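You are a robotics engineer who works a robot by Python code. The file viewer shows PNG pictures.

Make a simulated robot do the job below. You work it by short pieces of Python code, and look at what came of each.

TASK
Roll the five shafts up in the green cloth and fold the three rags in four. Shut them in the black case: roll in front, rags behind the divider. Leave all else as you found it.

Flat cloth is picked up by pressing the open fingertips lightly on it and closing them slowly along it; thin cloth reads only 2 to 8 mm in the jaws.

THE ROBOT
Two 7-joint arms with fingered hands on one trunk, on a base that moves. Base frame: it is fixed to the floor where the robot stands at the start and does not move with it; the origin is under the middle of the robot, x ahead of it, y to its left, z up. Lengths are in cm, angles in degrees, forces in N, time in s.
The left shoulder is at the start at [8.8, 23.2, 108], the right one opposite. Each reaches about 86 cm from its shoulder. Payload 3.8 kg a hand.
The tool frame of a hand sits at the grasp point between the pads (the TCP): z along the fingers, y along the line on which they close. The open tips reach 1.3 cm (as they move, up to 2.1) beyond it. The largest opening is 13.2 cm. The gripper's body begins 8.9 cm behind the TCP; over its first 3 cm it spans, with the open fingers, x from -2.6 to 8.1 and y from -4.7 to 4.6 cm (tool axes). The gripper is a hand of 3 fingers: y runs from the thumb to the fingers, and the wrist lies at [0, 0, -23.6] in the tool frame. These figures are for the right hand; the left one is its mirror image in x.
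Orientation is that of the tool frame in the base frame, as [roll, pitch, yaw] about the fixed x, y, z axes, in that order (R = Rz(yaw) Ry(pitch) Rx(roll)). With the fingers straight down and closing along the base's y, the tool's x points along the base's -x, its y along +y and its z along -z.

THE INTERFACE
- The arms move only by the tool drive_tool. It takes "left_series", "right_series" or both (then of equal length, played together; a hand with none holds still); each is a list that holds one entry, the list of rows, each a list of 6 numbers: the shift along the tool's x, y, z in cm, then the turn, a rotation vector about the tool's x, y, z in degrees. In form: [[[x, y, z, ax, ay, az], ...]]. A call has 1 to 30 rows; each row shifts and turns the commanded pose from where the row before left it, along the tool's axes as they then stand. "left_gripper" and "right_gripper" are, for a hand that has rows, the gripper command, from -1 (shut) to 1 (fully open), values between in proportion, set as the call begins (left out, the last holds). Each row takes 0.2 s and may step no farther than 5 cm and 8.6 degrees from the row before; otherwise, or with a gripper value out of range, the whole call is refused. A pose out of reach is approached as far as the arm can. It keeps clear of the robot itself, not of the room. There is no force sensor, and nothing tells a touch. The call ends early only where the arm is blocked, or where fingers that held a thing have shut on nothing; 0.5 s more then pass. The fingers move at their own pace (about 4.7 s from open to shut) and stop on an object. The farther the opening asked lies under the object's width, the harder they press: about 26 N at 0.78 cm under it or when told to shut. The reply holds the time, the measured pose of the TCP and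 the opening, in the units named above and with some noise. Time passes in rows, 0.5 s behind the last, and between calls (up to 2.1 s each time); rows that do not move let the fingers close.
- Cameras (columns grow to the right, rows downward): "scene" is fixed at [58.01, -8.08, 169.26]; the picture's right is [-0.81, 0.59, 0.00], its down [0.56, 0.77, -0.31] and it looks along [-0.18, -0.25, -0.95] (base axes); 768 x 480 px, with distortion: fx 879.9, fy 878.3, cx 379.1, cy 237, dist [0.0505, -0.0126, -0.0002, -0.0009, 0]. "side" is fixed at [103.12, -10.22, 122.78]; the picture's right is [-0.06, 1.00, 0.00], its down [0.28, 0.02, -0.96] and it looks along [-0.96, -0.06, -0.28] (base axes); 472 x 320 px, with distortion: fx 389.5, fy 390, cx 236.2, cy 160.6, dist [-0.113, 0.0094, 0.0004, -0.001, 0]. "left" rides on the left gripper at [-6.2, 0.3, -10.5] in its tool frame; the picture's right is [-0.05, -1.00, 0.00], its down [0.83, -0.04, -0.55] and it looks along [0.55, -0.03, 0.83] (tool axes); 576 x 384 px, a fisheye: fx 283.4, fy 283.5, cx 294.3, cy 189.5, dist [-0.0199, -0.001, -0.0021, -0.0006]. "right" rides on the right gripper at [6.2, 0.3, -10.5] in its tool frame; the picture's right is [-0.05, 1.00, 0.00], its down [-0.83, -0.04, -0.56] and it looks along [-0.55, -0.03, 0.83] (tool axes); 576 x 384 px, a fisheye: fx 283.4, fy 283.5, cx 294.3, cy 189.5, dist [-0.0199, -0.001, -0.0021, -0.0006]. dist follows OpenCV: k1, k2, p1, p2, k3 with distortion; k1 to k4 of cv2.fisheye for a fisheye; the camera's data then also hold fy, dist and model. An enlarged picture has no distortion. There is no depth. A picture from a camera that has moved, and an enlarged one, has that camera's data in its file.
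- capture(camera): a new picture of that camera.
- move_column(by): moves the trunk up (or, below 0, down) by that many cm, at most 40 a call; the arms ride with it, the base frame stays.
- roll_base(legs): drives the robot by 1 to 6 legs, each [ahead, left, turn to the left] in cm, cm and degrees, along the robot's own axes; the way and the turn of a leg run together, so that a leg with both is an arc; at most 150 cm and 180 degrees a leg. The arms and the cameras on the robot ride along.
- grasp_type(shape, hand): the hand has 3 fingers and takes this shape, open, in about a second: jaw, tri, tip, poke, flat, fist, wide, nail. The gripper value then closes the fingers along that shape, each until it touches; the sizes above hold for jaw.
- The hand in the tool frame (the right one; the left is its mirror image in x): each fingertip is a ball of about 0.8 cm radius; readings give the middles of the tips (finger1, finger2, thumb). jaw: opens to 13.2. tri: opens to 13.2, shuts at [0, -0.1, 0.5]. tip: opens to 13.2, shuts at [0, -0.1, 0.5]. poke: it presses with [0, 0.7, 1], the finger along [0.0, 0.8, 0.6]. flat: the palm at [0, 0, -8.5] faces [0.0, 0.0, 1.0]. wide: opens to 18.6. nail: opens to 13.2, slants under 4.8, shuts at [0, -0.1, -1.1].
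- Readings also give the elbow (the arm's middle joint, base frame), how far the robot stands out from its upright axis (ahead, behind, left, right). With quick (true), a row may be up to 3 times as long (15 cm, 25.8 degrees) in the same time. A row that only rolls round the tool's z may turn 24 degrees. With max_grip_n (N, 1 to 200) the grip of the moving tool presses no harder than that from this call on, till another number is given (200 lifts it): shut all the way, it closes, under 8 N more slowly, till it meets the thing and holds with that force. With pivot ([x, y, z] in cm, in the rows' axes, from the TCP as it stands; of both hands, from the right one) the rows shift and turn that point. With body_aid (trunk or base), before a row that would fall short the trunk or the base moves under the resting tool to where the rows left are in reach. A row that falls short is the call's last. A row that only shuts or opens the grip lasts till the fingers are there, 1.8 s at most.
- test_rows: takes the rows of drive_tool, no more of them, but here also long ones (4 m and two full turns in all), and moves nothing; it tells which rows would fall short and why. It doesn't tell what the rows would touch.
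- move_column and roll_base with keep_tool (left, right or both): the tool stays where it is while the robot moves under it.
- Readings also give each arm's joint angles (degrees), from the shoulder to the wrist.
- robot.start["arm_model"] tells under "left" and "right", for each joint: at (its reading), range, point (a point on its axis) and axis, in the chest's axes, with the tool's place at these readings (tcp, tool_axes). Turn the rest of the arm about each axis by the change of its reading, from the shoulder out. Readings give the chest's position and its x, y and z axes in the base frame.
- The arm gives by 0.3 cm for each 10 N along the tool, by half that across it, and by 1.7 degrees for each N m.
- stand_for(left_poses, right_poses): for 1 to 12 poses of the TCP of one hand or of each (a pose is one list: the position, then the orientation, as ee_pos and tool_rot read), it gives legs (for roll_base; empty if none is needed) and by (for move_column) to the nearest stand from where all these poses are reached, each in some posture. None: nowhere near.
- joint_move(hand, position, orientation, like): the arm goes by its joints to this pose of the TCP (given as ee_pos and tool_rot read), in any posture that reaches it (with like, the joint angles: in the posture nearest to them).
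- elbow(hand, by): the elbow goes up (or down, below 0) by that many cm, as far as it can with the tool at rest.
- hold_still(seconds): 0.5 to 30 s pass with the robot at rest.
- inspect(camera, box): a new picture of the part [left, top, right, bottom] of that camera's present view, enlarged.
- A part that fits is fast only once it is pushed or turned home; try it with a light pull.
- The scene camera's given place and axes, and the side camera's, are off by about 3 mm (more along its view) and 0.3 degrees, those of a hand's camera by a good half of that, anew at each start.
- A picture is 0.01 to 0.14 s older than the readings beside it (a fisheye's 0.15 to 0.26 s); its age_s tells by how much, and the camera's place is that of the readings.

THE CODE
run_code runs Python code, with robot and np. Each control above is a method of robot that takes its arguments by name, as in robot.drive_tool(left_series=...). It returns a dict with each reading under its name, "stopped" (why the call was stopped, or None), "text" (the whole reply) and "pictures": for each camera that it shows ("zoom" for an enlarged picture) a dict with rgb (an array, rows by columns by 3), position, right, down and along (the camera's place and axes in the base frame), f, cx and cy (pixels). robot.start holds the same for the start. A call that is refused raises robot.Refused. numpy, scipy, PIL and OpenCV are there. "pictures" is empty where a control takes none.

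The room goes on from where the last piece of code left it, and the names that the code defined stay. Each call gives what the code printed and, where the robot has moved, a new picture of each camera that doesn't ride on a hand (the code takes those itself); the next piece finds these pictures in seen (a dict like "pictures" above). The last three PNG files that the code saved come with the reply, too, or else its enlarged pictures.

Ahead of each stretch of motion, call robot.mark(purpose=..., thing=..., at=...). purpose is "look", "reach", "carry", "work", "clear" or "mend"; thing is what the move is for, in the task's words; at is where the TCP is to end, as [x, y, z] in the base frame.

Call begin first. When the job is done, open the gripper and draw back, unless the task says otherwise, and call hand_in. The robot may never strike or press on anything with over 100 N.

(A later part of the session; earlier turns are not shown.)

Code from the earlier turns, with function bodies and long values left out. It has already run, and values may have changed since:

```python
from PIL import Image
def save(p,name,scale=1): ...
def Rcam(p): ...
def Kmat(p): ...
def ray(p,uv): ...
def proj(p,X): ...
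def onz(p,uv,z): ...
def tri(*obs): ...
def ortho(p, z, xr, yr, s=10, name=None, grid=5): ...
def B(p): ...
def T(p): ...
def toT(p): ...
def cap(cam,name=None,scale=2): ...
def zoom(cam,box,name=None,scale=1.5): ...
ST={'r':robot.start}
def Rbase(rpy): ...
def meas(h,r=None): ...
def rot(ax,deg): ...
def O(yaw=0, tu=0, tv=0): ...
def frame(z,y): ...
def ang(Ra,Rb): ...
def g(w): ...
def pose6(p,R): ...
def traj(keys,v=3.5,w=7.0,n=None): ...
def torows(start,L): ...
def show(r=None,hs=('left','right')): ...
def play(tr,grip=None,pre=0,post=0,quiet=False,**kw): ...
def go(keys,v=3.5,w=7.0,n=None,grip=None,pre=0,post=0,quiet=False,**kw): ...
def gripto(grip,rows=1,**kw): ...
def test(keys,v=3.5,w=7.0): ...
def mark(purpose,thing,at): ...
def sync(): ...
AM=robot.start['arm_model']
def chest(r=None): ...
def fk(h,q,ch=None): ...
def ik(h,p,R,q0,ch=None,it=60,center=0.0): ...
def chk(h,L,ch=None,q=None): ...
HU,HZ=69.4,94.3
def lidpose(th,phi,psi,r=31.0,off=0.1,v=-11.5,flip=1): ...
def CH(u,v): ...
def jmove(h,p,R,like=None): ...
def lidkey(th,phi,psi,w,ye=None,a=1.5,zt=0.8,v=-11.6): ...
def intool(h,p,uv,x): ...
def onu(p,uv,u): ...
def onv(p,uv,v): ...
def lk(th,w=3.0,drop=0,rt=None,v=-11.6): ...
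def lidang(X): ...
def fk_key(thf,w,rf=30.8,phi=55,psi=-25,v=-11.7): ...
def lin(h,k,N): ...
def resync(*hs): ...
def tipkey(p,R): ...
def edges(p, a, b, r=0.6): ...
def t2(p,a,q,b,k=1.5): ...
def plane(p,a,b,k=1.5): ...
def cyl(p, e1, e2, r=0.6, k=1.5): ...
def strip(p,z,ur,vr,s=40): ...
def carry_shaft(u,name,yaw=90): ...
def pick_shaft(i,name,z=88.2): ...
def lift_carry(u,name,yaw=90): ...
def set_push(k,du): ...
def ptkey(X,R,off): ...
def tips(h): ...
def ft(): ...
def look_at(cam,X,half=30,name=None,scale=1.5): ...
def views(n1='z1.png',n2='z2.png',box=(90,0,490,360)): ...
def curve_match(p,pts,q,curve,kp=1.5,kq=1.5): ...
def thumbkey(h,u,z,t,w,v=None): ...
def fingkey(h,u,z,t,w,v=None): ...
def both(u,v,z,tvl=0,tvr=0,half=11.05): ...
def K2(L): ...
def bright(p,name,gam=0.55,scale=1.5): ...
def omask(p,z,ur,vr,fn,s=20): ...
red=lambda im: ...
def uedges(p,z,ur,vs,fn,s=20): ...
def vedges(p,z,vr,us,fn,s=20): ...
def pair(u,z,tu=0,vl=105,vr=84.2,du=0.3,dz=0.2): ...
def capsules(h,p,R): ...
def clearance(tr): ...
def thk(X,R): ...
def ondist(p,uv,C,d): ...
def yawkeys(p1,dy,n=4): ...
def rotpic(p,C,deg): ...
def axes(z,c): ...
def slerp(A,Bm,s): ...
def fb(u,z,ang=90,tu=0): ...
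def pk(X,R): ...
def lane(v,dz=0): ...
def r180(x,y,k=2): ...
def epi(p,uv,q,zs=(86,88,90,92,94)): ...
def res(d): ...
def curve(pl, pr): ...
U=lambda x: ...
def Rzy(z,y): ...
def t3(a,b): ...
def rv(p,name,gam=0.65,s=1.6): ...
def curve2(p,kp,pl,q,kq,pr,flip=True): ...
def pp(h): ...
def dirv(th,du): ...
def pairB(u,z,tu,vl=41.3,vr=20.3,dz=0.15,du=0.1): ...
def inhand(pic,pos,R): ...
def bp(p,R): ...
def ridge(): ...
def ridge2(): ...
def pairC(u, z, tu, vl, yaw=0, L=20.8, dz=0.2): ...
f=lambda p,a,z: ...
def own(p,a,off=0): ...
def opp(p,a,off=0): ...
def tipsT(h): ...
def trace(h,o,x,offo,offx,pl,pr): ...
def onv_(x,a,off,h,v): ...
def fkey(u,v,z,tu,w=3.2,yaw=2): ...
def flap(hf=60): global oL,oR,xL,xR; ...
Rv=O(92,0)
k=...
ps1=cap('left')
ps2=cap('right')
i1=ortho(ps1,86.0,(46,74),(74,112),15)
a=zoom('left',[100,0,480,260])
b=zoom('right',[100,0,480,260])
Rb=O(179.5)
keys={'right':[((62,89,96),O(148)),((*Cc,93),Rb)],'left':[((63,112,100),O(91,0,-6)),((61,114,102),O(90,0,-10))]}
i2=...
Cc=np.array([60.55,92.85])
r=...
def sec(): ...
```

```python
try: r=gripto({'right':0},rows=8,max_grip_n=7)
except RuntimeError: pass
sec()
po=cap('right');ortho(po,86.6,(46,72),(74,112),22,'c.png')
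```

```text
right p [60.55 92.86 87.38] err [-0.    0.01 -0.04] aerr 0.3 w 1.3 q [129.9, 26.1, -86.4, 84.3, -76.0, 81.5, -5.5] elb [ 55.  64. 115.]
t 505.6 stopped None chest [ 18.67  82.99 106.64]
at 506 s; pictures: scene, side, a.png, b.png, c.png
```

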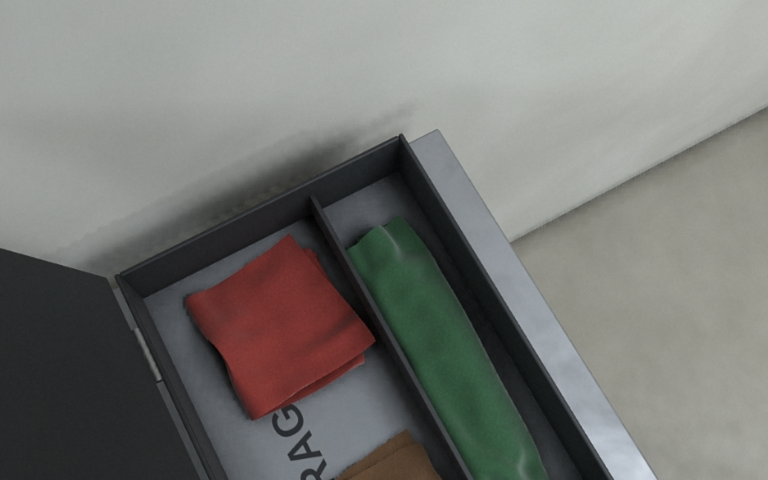

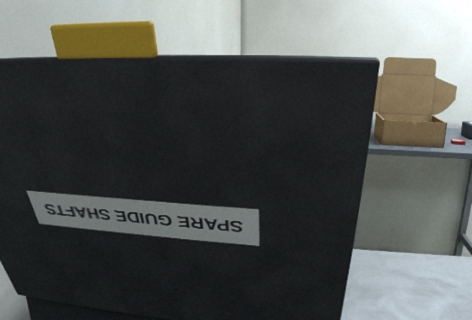

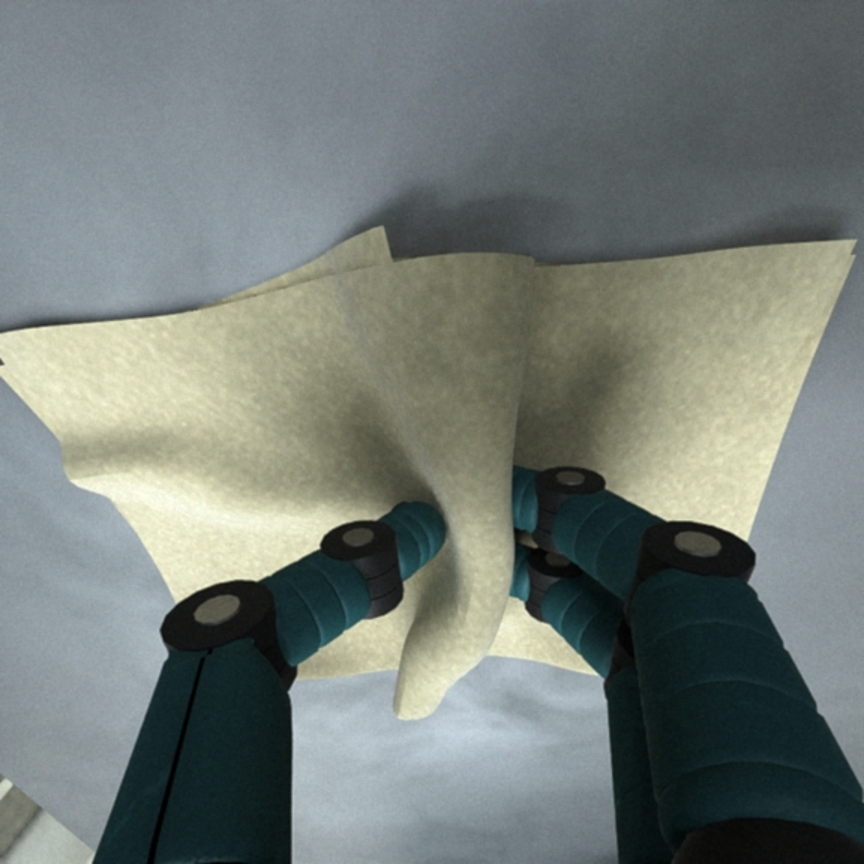

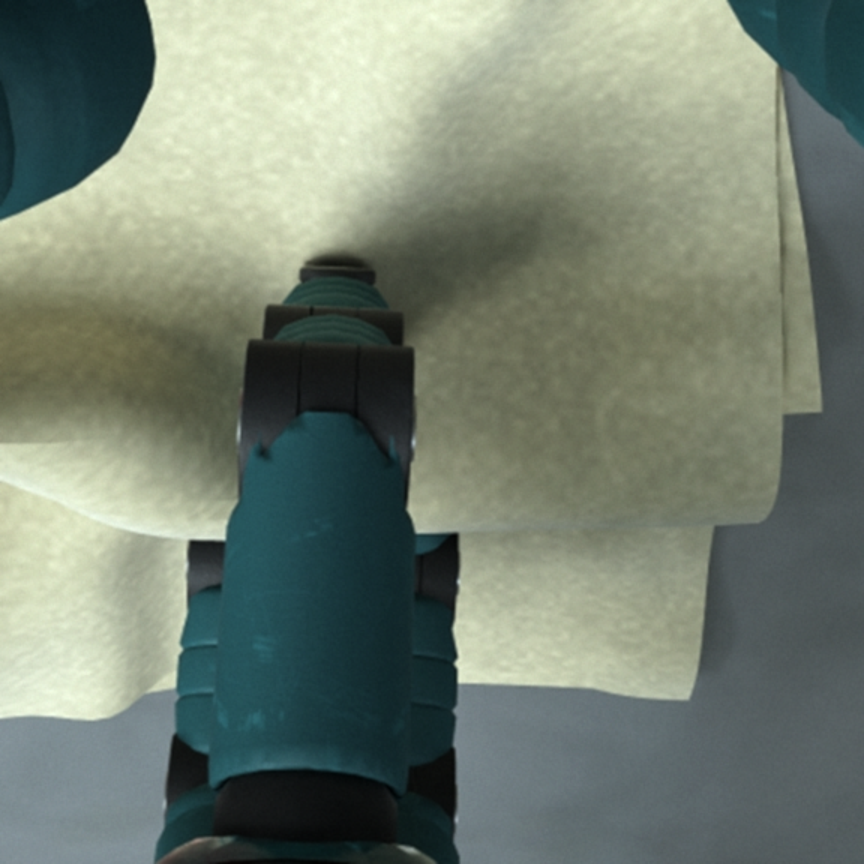

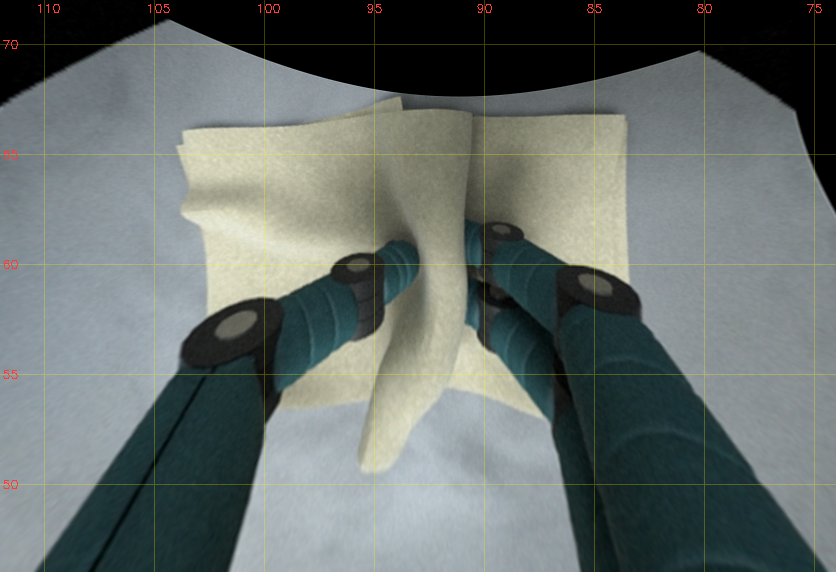

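```python
try: r=gripto({'right':0},rows=6,max_grip_n=10)
except RuntimeError: pass
sec()
po=cap('right');ortho(po,86.6,(46,72),(74,112),22,'c.png')
```

```text
right p [60.55 92.85 87.42] err [-0. -0.  0.] aerr 0.3 w 0.83 q [129.9, 26.1, -86.4, 84.3, -76.0, 81.5, -5.5] elb [ 55.  64. 115.]
t 507.2 stopped None chest [ 18.66  82.99 106.64]
at 507 s; pictures: scene, side, a.png, b.png, c.png
```

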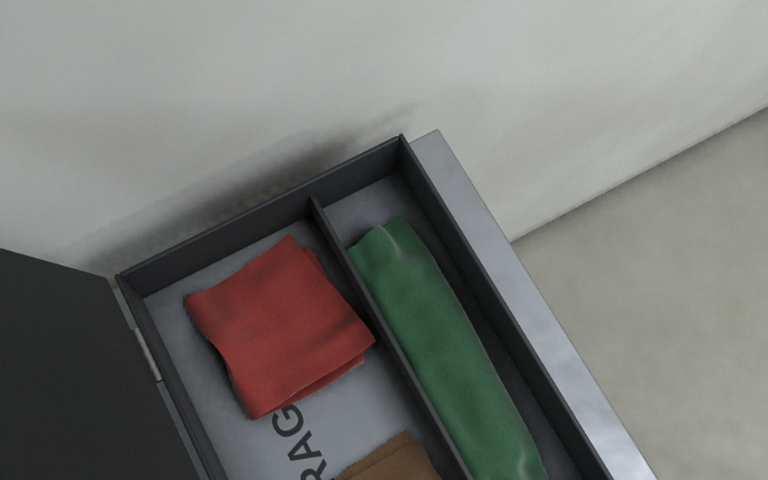

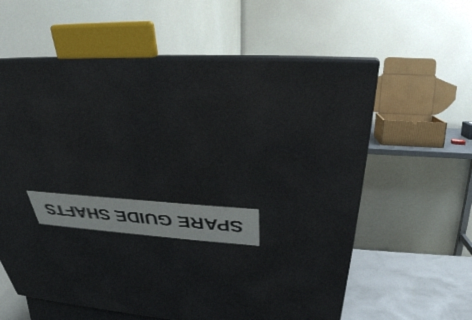

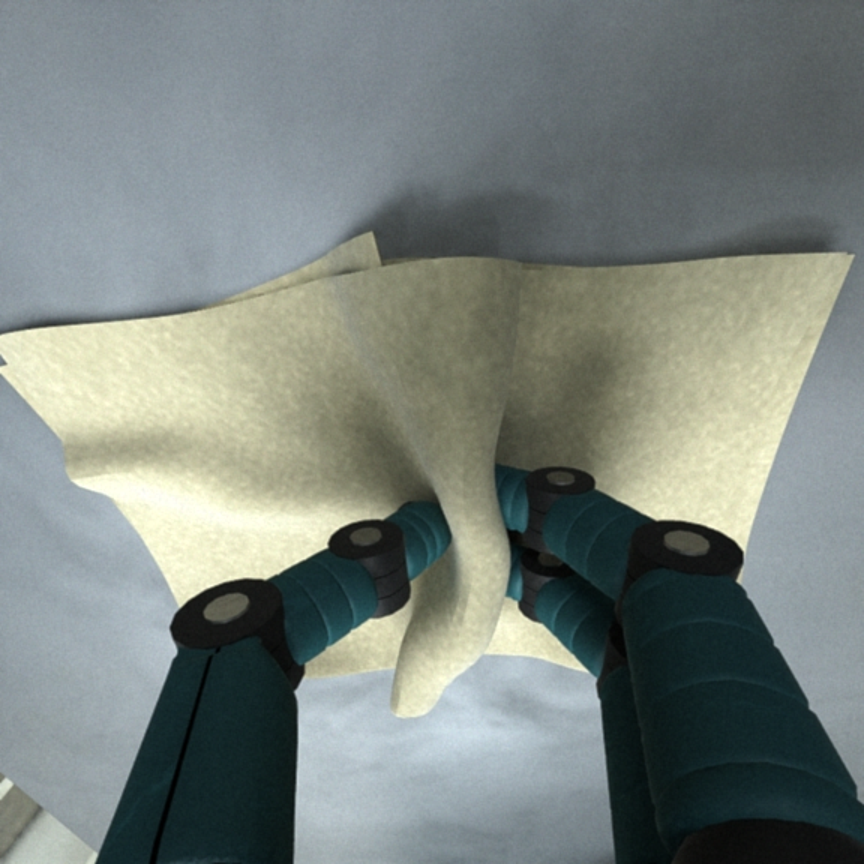

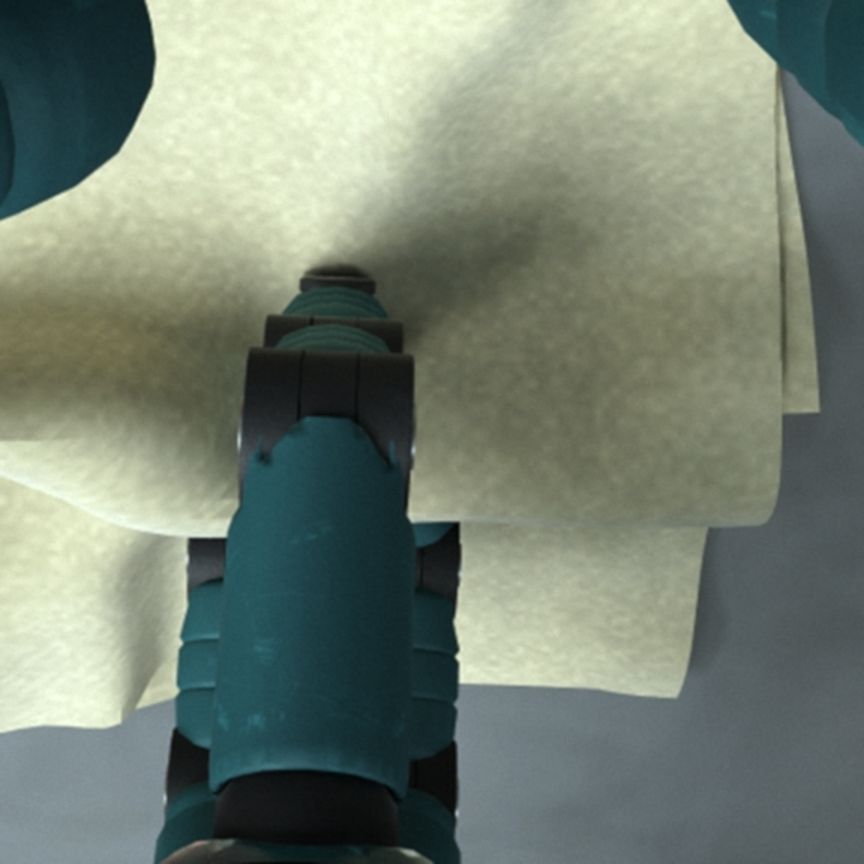

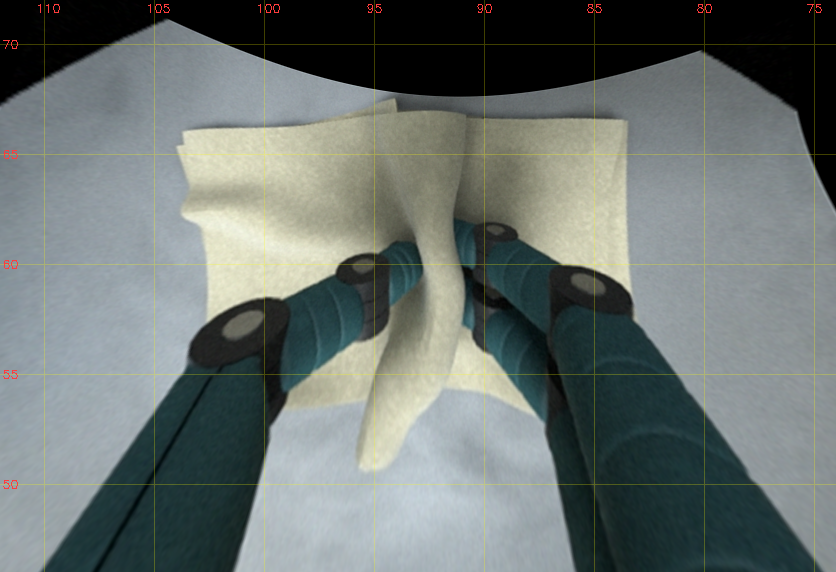

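```python
vc=-10.3
mark('carry','cream rag',(60.3,vc,89.3))
r=go({'right':[((*Cc,93),Rb),((59.8,91,100),O(176)),((57.5,84,105.5),O(155))]},v=[1.2,1.8,2.2],max_grip_n=10,post=1)
p=zoom('right',[100,0,480,290]);bright(p,'a.png',1.2,1.4)
p=look_at('left',(57.5,84,100),60);im=np.rot90(p['rgb'],2);Image.fromarray(im).resize((900,900),Image.BICUBIC).save('b.png')
```

```text
right p [ 57.45  83.94 105.43] err [-0.05 -0.06 -0.07] aerr 0.1 w 0.65 q [144.4, 44.8, -79.1, 93.3, -59.7, 95.6, 16.4] elb [ 51.  55. 125.]
t 510.4 stopped None chest [ 18.65  82.99 106.68]
at 511 s; pictures: scene, side, a.png, b.png
```

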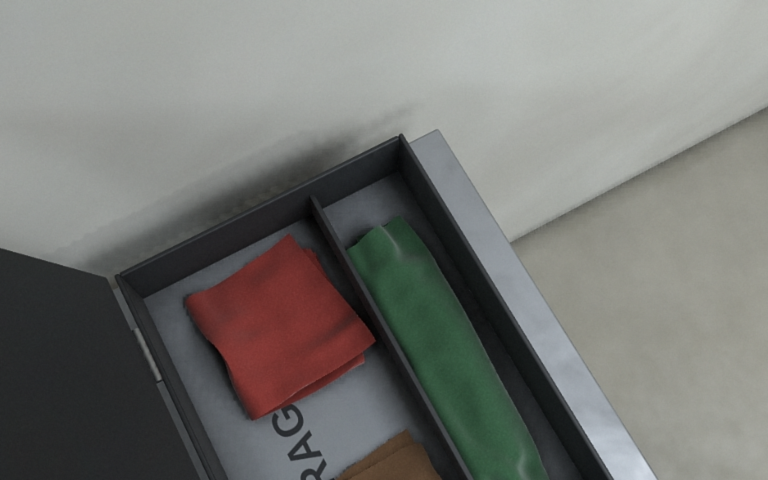

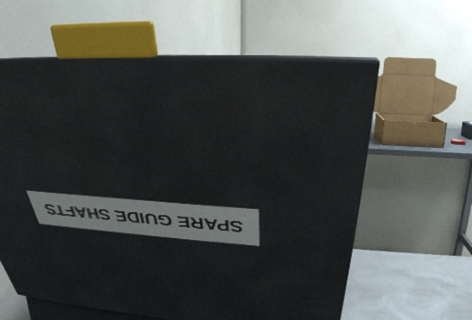

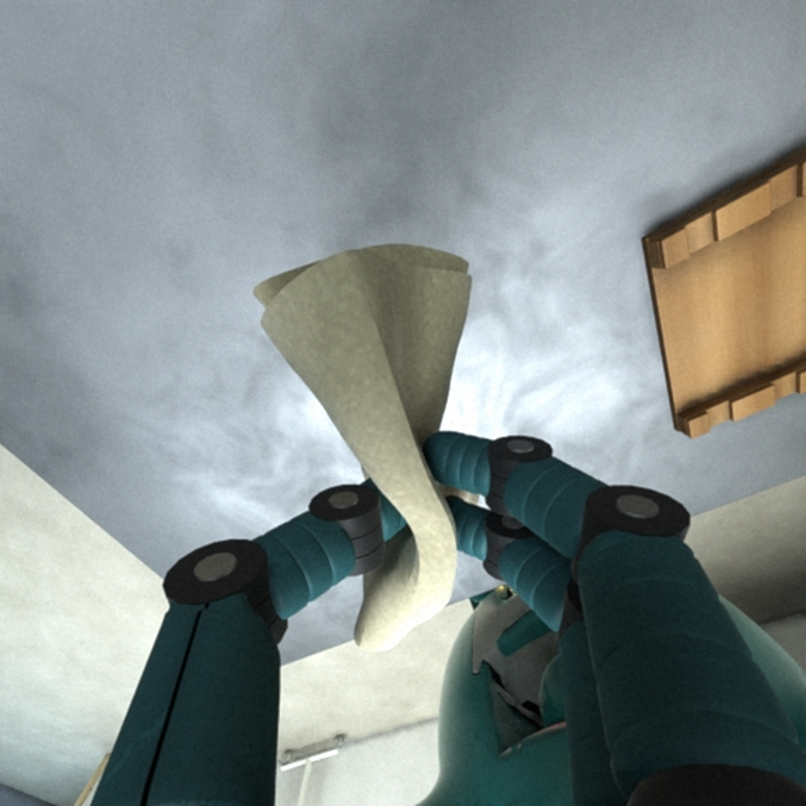

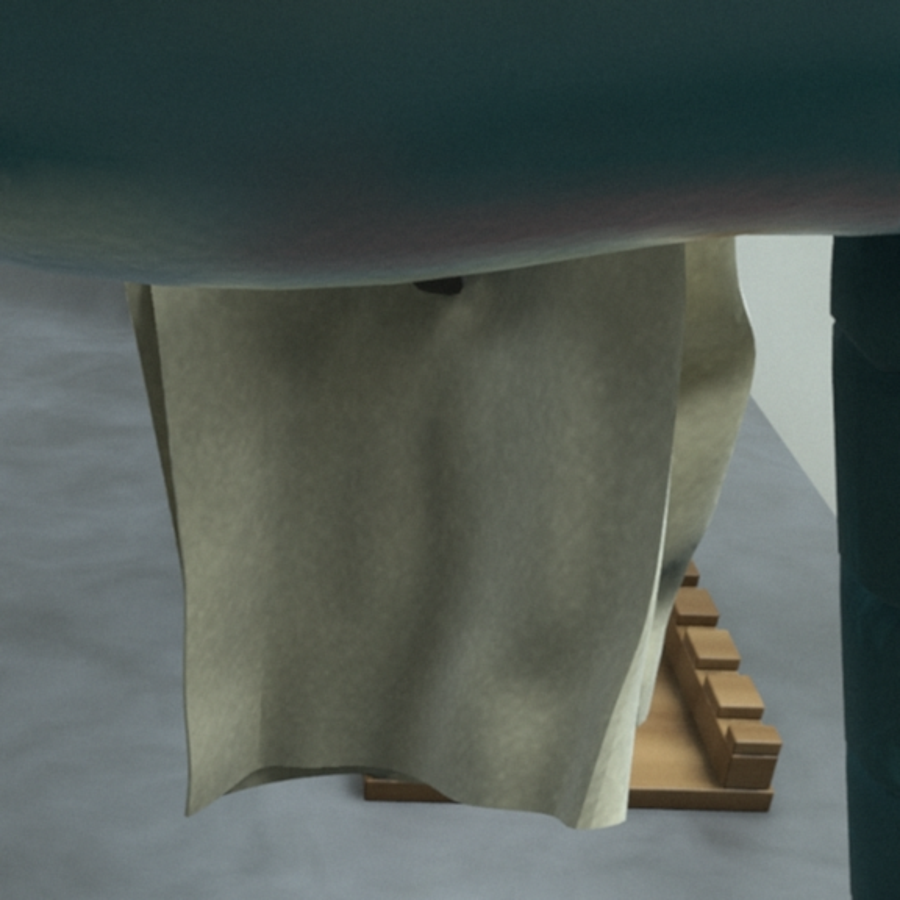

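```python
print(HU,HZ)
def lk2(th,phi,psi,w,rt=None,drop=0,v=-11.6):
    t=np.radians(th);d=np.array([-np.cos(t),0,np.sin(t)]);nrm=np.array([np.sin(t),0,np.cos(t)])
    if rt is None: rt=np.interp(th,[0,10,30,50,70,100,115],[30.6,30.4,29.9,29.2,28.6,27.9,27.6])
    R=lidpose(th,phi,psi,flip=1)[1]
    thumb=np.array([HU,v,HZ])+rt*d-(0.9+drop+np.interp(rt,[28.5,30],[0.3,0]))*nrm
    return thumb-R@np.array([0,-w/2-0.88,0.5]),R
q0=[143.4,87.5,-93.1,105.1,-70.2,92.5,47.1]
for ub in (3,6,8.9):
    print('base',ub);ch=CH(ub,30.3)
    q=chk('right',[((43.8,-10.3,100.5),O(90,0,-4)),((60.3,-10.3,89.3),O(90,-10,0)),((60,-10.3,103),O(90,10,0))],ch,q0)
    print(lidpose(0,55,0,flip=1)[1].round(2)) if ub==3 else None
```

```text
69.4 94.3
base 3
right [ 43.8 -10.3 100.5] [114. 108. -65. 113. -71. 105.  35.] e 0.0 elb [ 19. -23. 117.]
right [ 60.3 -10.3  89.3] [119.  75. -93.  65. -71.  95.  15.] e 0.0 elb [ 35. -15. 114.]
right [ 60.  -10.3 103. ] [128.  89. -80.  82. -78.  96.  22.] e 0.0 elb [ 29. -19. 118.]
[[-0.    0.82  0.57]
 [ 1.    0.    0.  ]
 [ 0.    0.57 -0.82]]
base 6
right [ 43.8 -10.3 100.5] [105. 113. -55. 118. -68. 104.  36.] e 0.0 elb [ 19. -24. 117.]
right [ 60.3 -10.3  89.3] [117.  81. -90.  76. -72.  95.  19.] e 0.0 elb [ 35. -17. 114.]
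right [ 60.  -10.3 103. ] [125.  94. -76.  90. -78.  97.  26.] e 0.0 elb [ 29. -20. 117.]
base 8.9
right [ 43.8 -10.3 100.5] [ 94. 120. -45. 123. -63. 100.  34.] e 0.0 elb [ 18. -23. 119.]
right [ 60.3 -10.3  89.3] [115.  87. -86.  85. -73.  95.  23.] e 0.0 elb [ 36. -19. 114.]
right [ 60.  -10.3 103. ] [122.  98. -72.  96. -77.  98.  28.] e 0.0 elb [ 30. -22. 117.]
at 511 s; pictures: none, as the robot has not moved
```

```python
def lk3(th,phi,psi,w,flip,rt=None,drop=0,v=-11.6):
    # the digit under the tab: thumb (flip 1) or the two fingers (flip -1)
    t=np.radians(th);d=np.array([-np.cos(t),0,np.sin(t)]);nrm=np.array([np.sin(t),0,np.cos(t)])
    if rt is None: rt=np.interp(th,[0,10,30,50,70,100,115],[30.6,30.4,29.9,29.2,28.6,27.9,27.6])
    R=lidpose(th,phi,psi,flip=flip)[1]
    under=np.array([HU,v,HZ])+rt*d-(0.9+drop+np.interp(rt,[28.5,30],[0.3,0]))*nrm
    return under-R@np.array([0,-flip*(w/2+0.85),0.5]),R
for ub in (4,7):
  for flip in (-1,1):
    print('--- base',ub,'flip',flip);ch=CH(ub,30.3);q=np.array([128,89,-80,82,-78,96,22 if flip==-1 else -120.])
    for th,phi,psi,w in ((104,55,-12,3),(85,53,-8,3),(60,52,0,3.5),(40,52,0,4.5),(20,54,0,5.5),(0,56,0,6)):
        p_,R_=lk3(th,phi,psi,w,flip)
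        for _ in range(3): q,e,el=ik('right',p_,R_,q,ch,center=1)
        print(th,p_.round(1),q.round(0),'e %.1f'%e,'elb',el.round(0),'wrist',(p_-23.6*R_[:,2]).round(0))
```

```text
--- base 4 flip -1
104 [ 76.6 -11.5 123.3] [148.  51. -84.  14. -98.  87.  -5.] e 0.2 elb [ 39.  -1. 126.] wrist [ 63.  -7. 142.]
85 [ 67.3 -11.5 124.1] [144.  79. -71.  65. -99.  98.  17.] e 0.0 elb [ 32. -15. 123.] wrist [ 53.  -8. 143.]
60 [ 55.7 -11.6 120.8] [127. 101. -50.  95. -85.  99.  26.] e 0.0 elb [ 22. -22. 118.] wrist [ 41. -12. 139.]
40 [ 48.3 -11.6 114.8] [ 99. 126. -36. 114. -69.  80.  27.] e 0.0 elb [  9. -23. 120.] wrist [ 34. -12. 133.]
20 [ 43.4 -11.6 106.3] [117. 138. -62. 132. -73.  72.  28.] e 0.0 elb [  3. -23. 116.] wrist [ 30. -12. 125.]
0 [ 41.7 -11.6  96. ] [111. 144. -78. 143. -85.  54.  30.] e 0.0 elb [  0. -21. 117.] wrist [ 29. -12. 116.]
--- base 4 flip 1
104 [ 76.6 -11.5 123.3] [ 148.   53.  -87.   17.  -96.   87. -172.] e 3.9 elb [ 38.  -2. 126.] wrist [ 63.  -7. 142.]
85 [ 67.3 -11.5 124.1] [ 145.   80.  -74.   65.  -98.   97. -163.] e 0.0 elb [ 31. -15. 124.] wrist [ 53.  -8. 143.]
60 [ 55.7 -11.6 120.8] [ 126.  101.  -50.   95.  -85.   99. -154.] e 0.0 elb [ 23. -22. 118.] wrist [ 41. -12. 139.]
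40 [ 48.3 -11.6 114.8] [ 109.  123.  -43.  115.  -72.   84. -151.] e 0.0 elb [ 11. -23. 118.] wrist [ 34. -12. 133.]
20 [ 43.4 -11.6 106.3] [ 124.  136.  -66.  132.  -74.   75. -151.] e 0.0 elb [  4. -23. 115.] wrist [ 30. -12. 125.]
0 [ 41.7 -11.6  96. ] [ 114.  144.  -80.  143.  -85.   56. -150.] e 0.0 elb [  0. -21. 116.] wrist [ 29. -12. 116.]
--- base 7 flip -1
104 [ 76.6 -11.5 123.3] [ 146.   65.  -79.   41. -102.   92.    8.] e 0.0 elb [ 39.  -8. 125.] wrist [ 63.  -7. 142.]
85 [ 67.3 -11.5 124.1] [143.  84. -68.  73. -98. 100.  20.] e 0.0 elb [ 33. -16. 123.] wrist [ 53.  -8. 143.]
60 [ 55.7 -11.6 120.8] [122. 105. -43.  99. -82. 101.  28.] e 0.0 elb [ 23. -23. 118.] wrist [ 41. -12. 139.]
40 [ 48.3 -11.6 114.8] [108. 130. -42. 118. -67.  82.  27.] e 0.0 elb [ 10. -23. 119.] wrist [ 34. -12. 133.]
20 [ 43.4 -11.6 106.3] [124. 142. -65. 135. -71.  76.  27.] e 0.0 elb [  4. -22. 115.] wrist [ 30. -12. 125.]
0 [ 41.7 -11.6  96. ] [116. 147. -81. 144. -83.  57.  26.] e 1.5 elb [  1. -21. 115.] wrist [ 29. -12. 116.]
--- base 7 flip 1
104 [ 76.6 -11.5 123.3] [ 148.   65.  -83.   42.  -98.   91. -172.] e 0.0 elb [ 39.  -8. 125.] wrist [ 63.  -7. 142.]
85 [ 67.3 -11.5 124.1] [ 145.   84.  -71.   73.  -97.  100. -159.] e 0.0 elb [ 33. -16. 123.] wrist [ 53.  -8. 143.]
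60 [ 55.7 -11.6 120.8] [ 121.  105.  -42.   99.  -82.  101. -152.] e 0.0 elb [ 23. -23. 118.] wrist [ 41. -12. 139.]
40 [ 48.3 -11.6 114.8] [ 116.  127.  -47.  119.  -70.   86. -151.] e 0.0 elb [ 11. -23. 118.] wrist [ 34. -12. 133.]
20 [ 43.4 -11.6 106.3] [ 129.  141.  -68.  135.  -72.   79. -152.] e 0.0 elb [  5. -23. 113.] wrist [ 30. -12. 125.]
0 [ 41.7 -11.6  96. ] [ 119.  147.  -83.  144.  -84.   60. -154.] e 1.4 elb [  2. -21. 114.] wrist [ 29. -12. 116.]
at 511 s; pictures: none, as the robot has not moved
```

```python
rg=np.array(AM['right']['range'])
def solve(p_,R_,ch,q):
    for _ in range(2): q,e,el=ik('right',p_,R_,q,ch,center=1,it=40)
    return q,e,el,np.minimum(q-rg[:,0],rg[:,1]-q).min()
for ub,vb_ in ((0,30.3),(2,30.3),(3.5,30.3),(2,34),(4,34),(5,37)):
    ch=CH(ub,vb_);print('== base',ub,vb_)
    for phi,psi,w in ((50,0,5),(56,0,6),(56,12,6),(56,24,6),(62,12,8),(45,24,4)):
        p_,R_=lk3(0,phi,psi,w,-1);q,e,el,m=solve(p_,R_,ch,np.array([111,138,-70,135,-80,60,28.]))
        print('  shut',phi,psi,q.round(0),'e %.1f m %.0f'%(e,m),el.round(0))
    for phi,psi in ((55,-25),(50,-20),(46,-15)):
        p_,R_=lk3(106,phi,psi,3,-1);q,e,el,m=solve(p_,R_,ch,np.array([146,65,-79,41,-102,92,8.]))
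        print('  open',phi,psi,q.round(0),'e %.1f m %.0f'%(e,m),el.round(0))
    q,e,el,m=solve(np.array([60.6,-10.3,89.3]),O(90,-10),ch,np.array([119,75,-93,65,-71,95,15.]));print('  lay',q.round(0),'e %.1f m %.0f'%(e,m))
```

```text
== base 0 30.3
  shut 50 0 [105. 141. -78. 142. -93.  45.  36.] e 0.0 m 2 [ -2. -21. 118.]
  shut 56 0 [103. 136. -73. 137. -86.  52.  34.] e 0.0 m 7 [  1. -22. 119.]
  shut 56 12 [103. 138. -78. 130. -66.  46.  10.] e 0.0 m 9 [ -0. -22. 118.]
  shut 56 24 [100. 137. -82. 121. -42.  46. -15.] e 0.0 m 10 [  0. -22. 119.]
  shut 62 12 [101. 132. -73. 124. -64.  54.  12.] e 0.0 m 15 [  3. -23. 119.]
  shut 45 24 [ 98. 144. -88. 127. -30.  33. -36.] e 0.0 m 3 [ -3. -20. 120.]
  open 55 -25 [ 145.   40.  -90.    2. -106.   80.   -4.] e 2.8 m 0 [ 36.   1. 124.]
  open 50 -20 [ 145.   42.  -87.    2. -102.   77.   -5.] e 1.5 m 0 [ 36.   0. 124.]
  open 46 -15 [ 145.   49.  -84.   13. -100.   75.   -1.] e 0.2 m 11 [ 36.   0. 124.]
  lay [120.  67. -95.  51. -70.  97.   8.] e 0.0 m 18
== base 2 30.3
  shut 50 0 [108. 145. -81. 144. -91.  46.  33.] e 0.3 m 0 [ -2. -21. 118.]
  shut 56 0 [107. 140. -76. 140. -85.  53.  32.] e 0.0 m 4 [  0. -22. 118.]
  shut 56 12 [106. 142. -81. 132. -65.  47.   8.] e 0.0 m 5 [ -1. -21. 118.]
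  shut 56 24 [101. 141. -83. 124. -41.  47. -17.] e 0.0 m 6 [  0. -21. 119.]
  shut 62 12 [104. 136. -76. 127. -63.  54.  11.] e 0.0 m 11 [  3. -22. 118.]
  shut 45 24 [ 97. 147. -89. 130. -27.  34. -40.] e 0.9 m 0 [ -3. -19. 120.]
  open 55 -25 [ 146.   40.  -90.    2. -105.   82.   -4.] e 1.4 m 0 [ 38.   1. 125.]
  open 50 -20 [ 146.   50.  -86.   17. -104.   81.    2.] e 0.0 m 15 [ 38.   0. 125.]
  open 46 -15 [ 143.   60.  -79.   35. -106.   80.    9.] e 0.0 m 27 [ 36.  -6. 124.]
  lay [120.  72. -94.  60. -71.  96.  12.] e 0.0 m 19
== base 3.5 30.3
  shut 50 0 [111. 147. -82. 144. -90.  47.  30.] e 1.3 m 0 [ -2. -20. 117.]
  shut 56 0 [110. 143. -78. 142. -85.  54.  30.] e 0.0 m 2 [  0. -21. 117.]
  shut 56 12 [108. 145. -82. 134. -65.  48.   7.] e 0.0 m 2 [ -1. -21. 118.]
  shut 56 24 [102. 144. -85. 125. -41.  47. -18.] e 0.0 m 3 [  0. -21. 119.]
  shut 62 12 [106. 139. -77. 129. -63.  55.  11.] e 0.0 m 8 [  3. -22. 118.]
  shut 45 24 [ 95. 147. -89. 131. -23.  34. -44.] e 3.0 m 0 [ -1. -19. 121.]
  open 55 -25 [ 147.   46.  -91.   14. -105.   85.    2.] e 0.3 m 12 [ 40.   3. 125.]
  open 50 -20 [ 145.   58.  -83.   34. -107.   84.   10.] e 0.0 m 25 [ 38.  -5. 125.]
  open 46 -15 [ 142.   65.  -77.   44. -107.   82.   13.] e 0.0 m 28 [ 36.  -8. 124.]
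  lay [119.  76. -93.  66. -71.  95.  15.] e 0.0 m 20
== base 2 34
  shut 50 0 [107. 147. -83. 139. -85.  43.  22.] e 0.3 m 0 [ -3. -16. 118.]
  shut 56 0 [107. 142. -79. 135. -81.  51.  22.] e 0.0 m 5 [ -1. -18. 118.]
  shut 56 12 [104. 143. -82. 126. -59.  47.  -2.] e 0.0 m 4 [ -1. -17. 118.]
  shut 56 24 [ 99. 141. -84. 117. -36.  50. -26.] e 0.0 m 6 [  1. -17. 119.]
  shut 62 12 [102. 137. -78. 121. -59.  55.   2.] e 0.0 m 10 [  2. -18. 119.]
  shut 45 24 [ 94. 147. -90. 122. -20.  38. -49.] e 0.2 m 0 [ -2. -16. 121.]
  open 55 -25 [ 145.   44.  -90.    2. -105.   80.   -7.] e 1.9 m 0 [ 38.   3. 124.]
  open 50 -20 [ 145.   48.  -87.    7. -102.   78.   -6.] e 0.7 m 5 [ 37.   1. 124.]
  open 46 -15 [ 144.   59.  -80.   25. -104.   78.    1.] e 0.0 m 23 [ 36.  -1. 124.]
  lay [118.  73. -94.  55. -71.  96.   6.] e 0.0 m 19
== base 4 34
  shut 50 0 [109. 147. -85. 141. -83.  44.  18.] e 3.5 m 0 [ -1. -17. 117.]
  shut 56 0 [110. 146. -81. 137. -81.  52.  20.] e 0.0 m 1 [ -1. -17. 117.]
  shut 56 12 [106. 147. -84. 128. -59.  49.  -4.] e 0.0 m 0 [ -1. -17. 118.]
  shut 56 24 [ 99. 144. -86. 119. -35.  50. -28.] e 0.0 m 3 [  1. -17. 119.]
  shut 62 12 [105. 141. -80. 124. -59.  56.   1.] e 0.0 m 6 [  2. -18. 118.]
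  shut 45 24 [ 91. 147. -90. 124. -15.  39. -55.] e 2.8 m 0 [  0. -15. 121.]
  open 55 -25 [ 146.   52.  -90.   19. -105.   84.    1.] e 0.5 m 17 [ 40.   5. 125.]
  open 50 -20 [ 145.   60.  -83.   31. -107.   83.    5.] e 0.0 m 25 [ 38.  -2. 124.]
  open 46 -15 [ 142.   67.  -76.   41. -107.   81.    8.] e 0.0 m 28 [ 36.  -5. 123.]
  lay [118.  78. -93.  63. -72.  96.   9.] e 0.0 m 19
== base 5 37
  shut 50 0 [107. 147. -86. 137. -76.  41.   7.] e 5.9 m 0 [ -0. -13. 118.]
  shut 56 0 [109. 147. -83. 133. -76.  52.  11.] e 1.5 m 0 [ -0. -14. 117.]
  shut 56 12 [104. 147. -85. 124. -53.  49. -13.] e 0.9 m 0 [ -0. -13. 118.]
  shut 56 24 [ 97. 145. -87. 114. -30.  53. -35.] e 0.0 m 2 [  2. -13. 120.]
  shut 62 12 [104. 142. -82. 120. -55.  57.  -7.] e 0.0 m 5 [  2. -14. 118.]
  shut 45 24 [ 87. 147. -91. 119.  -7.  43. -64.] e 2.8 m 0 [  2. -12. 122.]
  open 55 -25 [ 146.   53.  -90.   15. -105.   83.   -4.] e 0.3 m 13 [ 40.   6. 125.]
  open 50 -20 [ 144.   63.  -82.   31. -107.   83.    3.] e 0.0 m 26 [ 38.  -0. 124.]
  open 46 -15 [ 141.   69.  -75.   40. -107.   81.    5.] e 0.0 m 29 [ 37.  -4. 123.]
  lay [117.  80. -93.  62. -72.  96.   6.] e 0.0 m 19
at 511 s; pictures: none, as the robot has not moved
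```

```python
mark('carry','cream rag',(60.3,vc,89.3))
r=robot.roll_base(legs=[[-11.8,-52.3,0]]);ST['r']=r;sync();print(r['stopped'],r['robot x, y, heading'],T(list(r['robot x, y, heading'][:2])+[0]));show()
p=look_at('left',meas('right')[0]-[0,0,5],60);im=np.rot90(p['rgb'],2);Image.fromarray(im).resize((800,800),Image.BICUBIC).save('b.png')
ps=cap('scene');ortho(ps,87.2,(38,70),(-32,8),20,'a.png')
```

```text
None [6.21, 30.12, -8.2] [ 2.23 30.67  0.  ]
left p [ 48.82  61.39 101.94] err [0. 0. 0.] aerr 0.0 w 2.66 q [143.6, 95.8, -97.7, 103.7, -59.4, 92.0, 38.0] elb [ 24.  81. 120.]
right p [ 45.17  31.41 105.42] err [0. 0. 0.] aerr 0.0 w 0.65 q [144.4, 44.5, -79.1, 93.0, -59.7, 95.7, 16.2] elb [ 38.   3. 125.]
t 517.0 stopped None chest [  6.35  30.64 106.68]
at 518 s; pictures: scene, side, b.png, a.png
```

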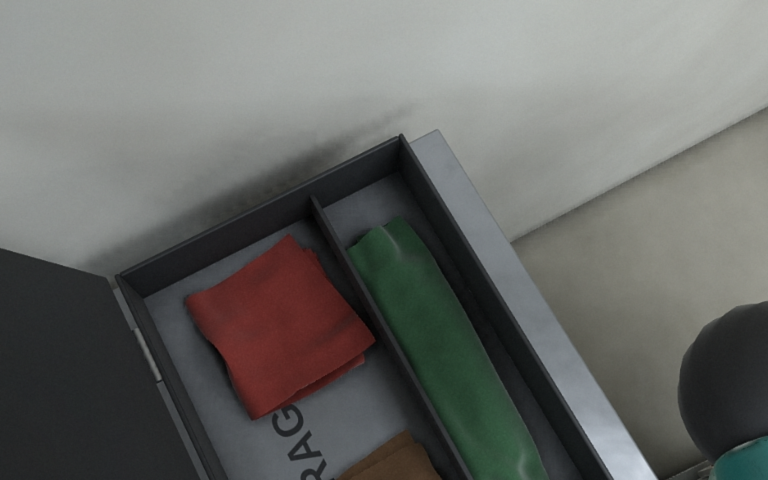

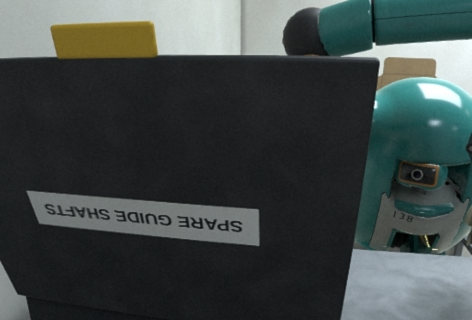

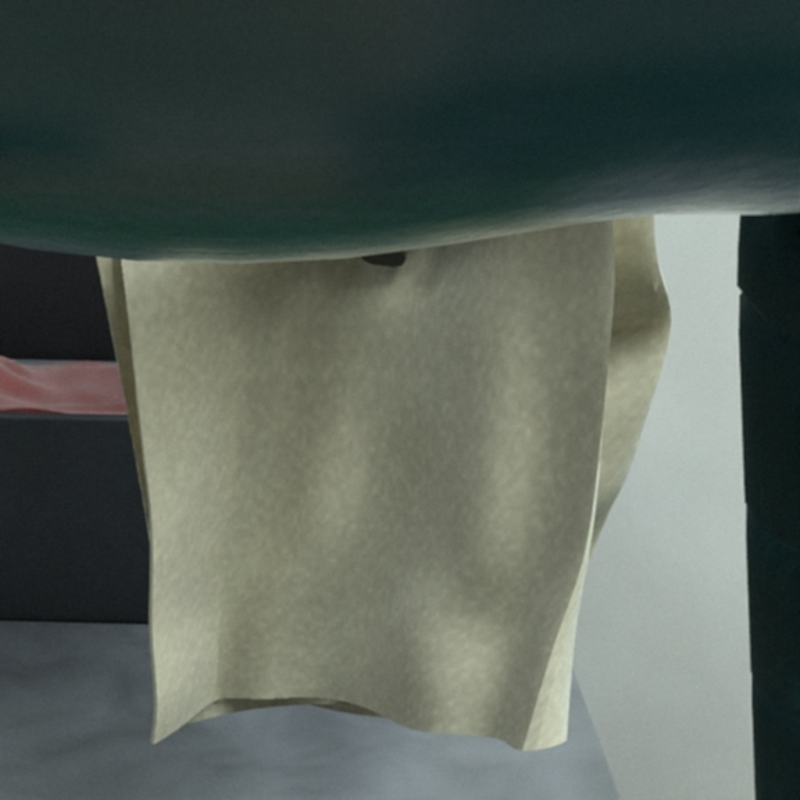

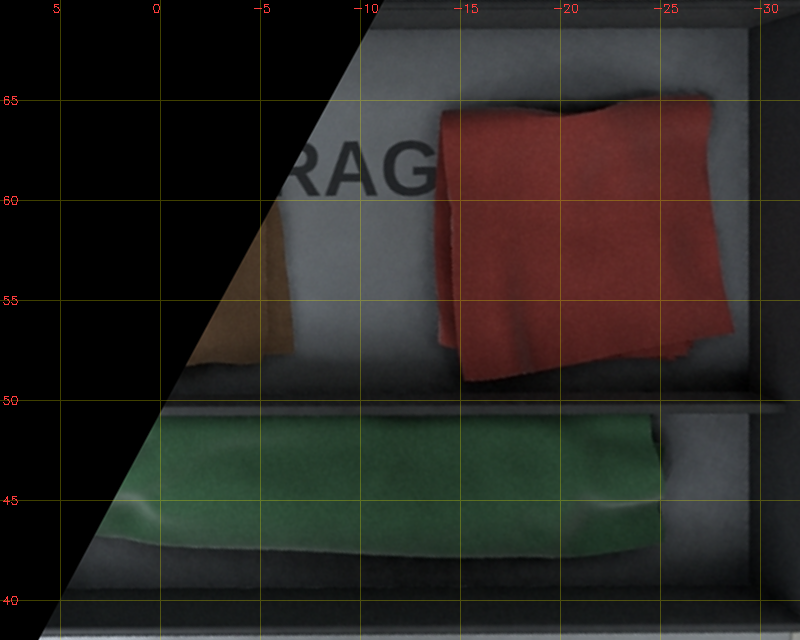

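```python
vc=-10.6
keys={'right':[((45,17,107.3),O(135)),((44.2,2,107.3),O(110,0,-2)),((43,-8,105),O(94,0,-3)),((42.8,vc,102),O(90,0,-3))]}
chk('right',keys['right']);r=test(keys,3,8)
if 'every row' in r['text']:
    r=go(keys,v=[3,3,2.4,1.5],w=8,post=1)
    p1=zoom('right',[60,0,520,300]);bright(p1,'a.png',0.8,1.4)
    p4=look_at('scene',(44,-10,96),110);bright(p4,'b.png',0.7,1.3)
```

```text
right [ 45.   17.  107.3] [143.  68. -78. 105. -58. 101.  26.] e 0.0 elb [ 33. -10. 124.]
right [ 44.2   2.  107.3] [139.  89. -77. 109. -61. 109.  34.] e 0.0 elb [ 26. -18. 121.]
right [ 43  -8 105] [126. 103. -69. 109. -68. 111.  34.] e 0.0 elb [ 20. -22. 118.]
right [ 42.8 -10.6 102. ] [114. 107. -63. 110. -70. 107.  33.] e 0.0 elb [ 18. -23. 117.]
15 rows: every row is in reach
right fingertips at the last pose, as now bent (base frame): [[40.2, -17.2, 101.6], [40.4, -14.8, 101.5], [41.9, -16.2, 101.8]]
right p [ 42.82 -10.61 102.03] err [ 0.02 -0.01  0.03] aerr 0.3 w 0.65 q [135.0, 107.2, -85.3, 110.4, -70.3, 105.3, 32.5] elb [ 17. -23. 118.]
t 521.8 stopped None chest [  6.35  30.64 106.69]
at 523 s; pictures: scene, side, a.png, b.png
```

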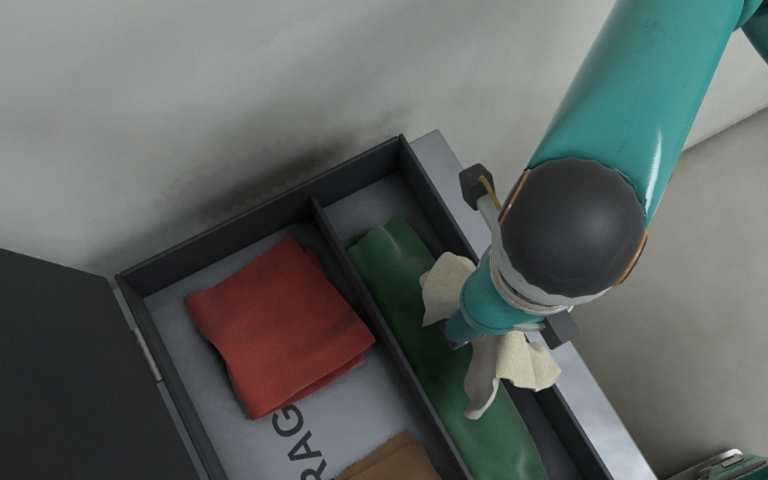

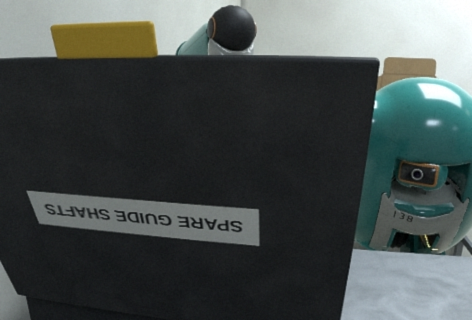

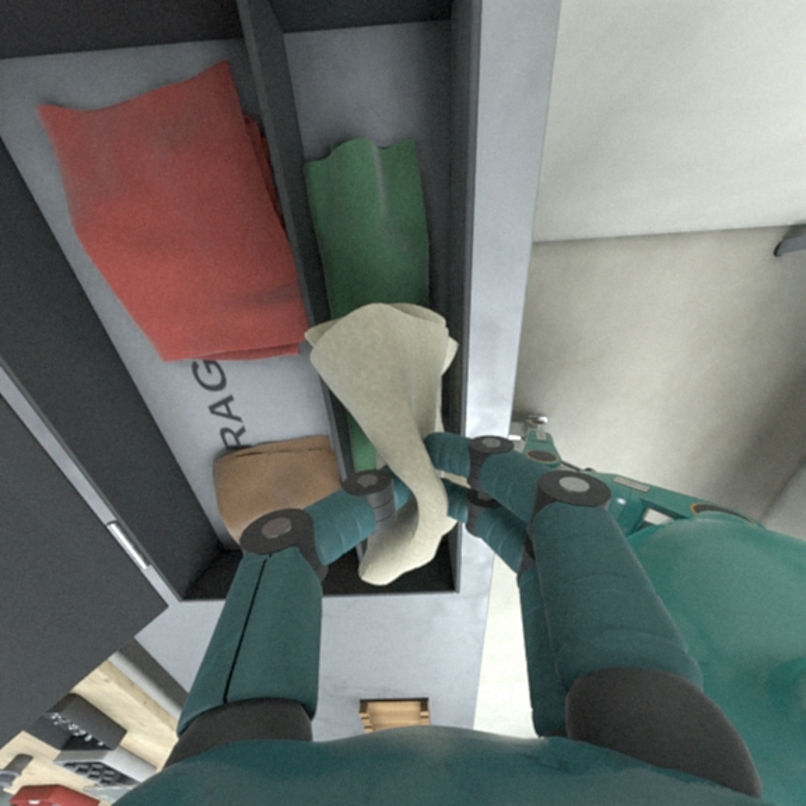

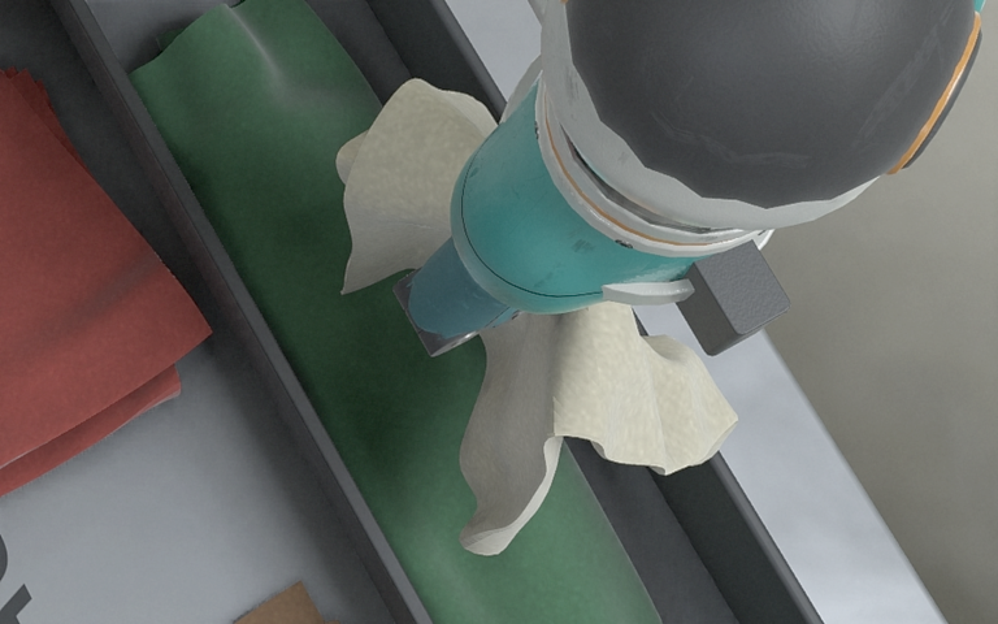

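```python
Lc=[((44,vc,99.8),O(90,0,-3)),((46,vc,97.6),O(90,-2,-3)),((50,vc,95.9),O(90,-5,-2)),((55,vc,93.8),O(90,-8,-1)),((58.7,vc,91.1),O(90,-10,0))]
r=test({'right':Lc},1.5)
if 'every row' in r['text']:
    r=go({'right':Lc},v=[1.2,1.2,1.4,1.5,1.3])
    p1=zoom('right',[60,0,520,300]);bright(p1,'a.png',0.9,1.5)
    p4=look_at('scene',(56,-10.5,89),100);bright(p4,'b.png',0.7,1.3)
```

```text
14 rows: every row is in reach
right fingertips at the last pose, as now bent (base frame): [[55.9, -19.2, 90.9], [56.1, -16.8, 90.9], [57.6, -18.2, 90.8]]
right p [ 58.74 -10.56  91.1 ] err [0.04 0.04 0.  ] aerr 0.3 w 0.65 q [121.3, 75.5, -94.6, 65.4, -70.4, 96.5, 13.7] elb [ 33. -15. 115.]
t 526.2 stopped None chest [  6.34  30.63 106.77]
at 526 s; pictures: scene, side, a.png, b.png
```

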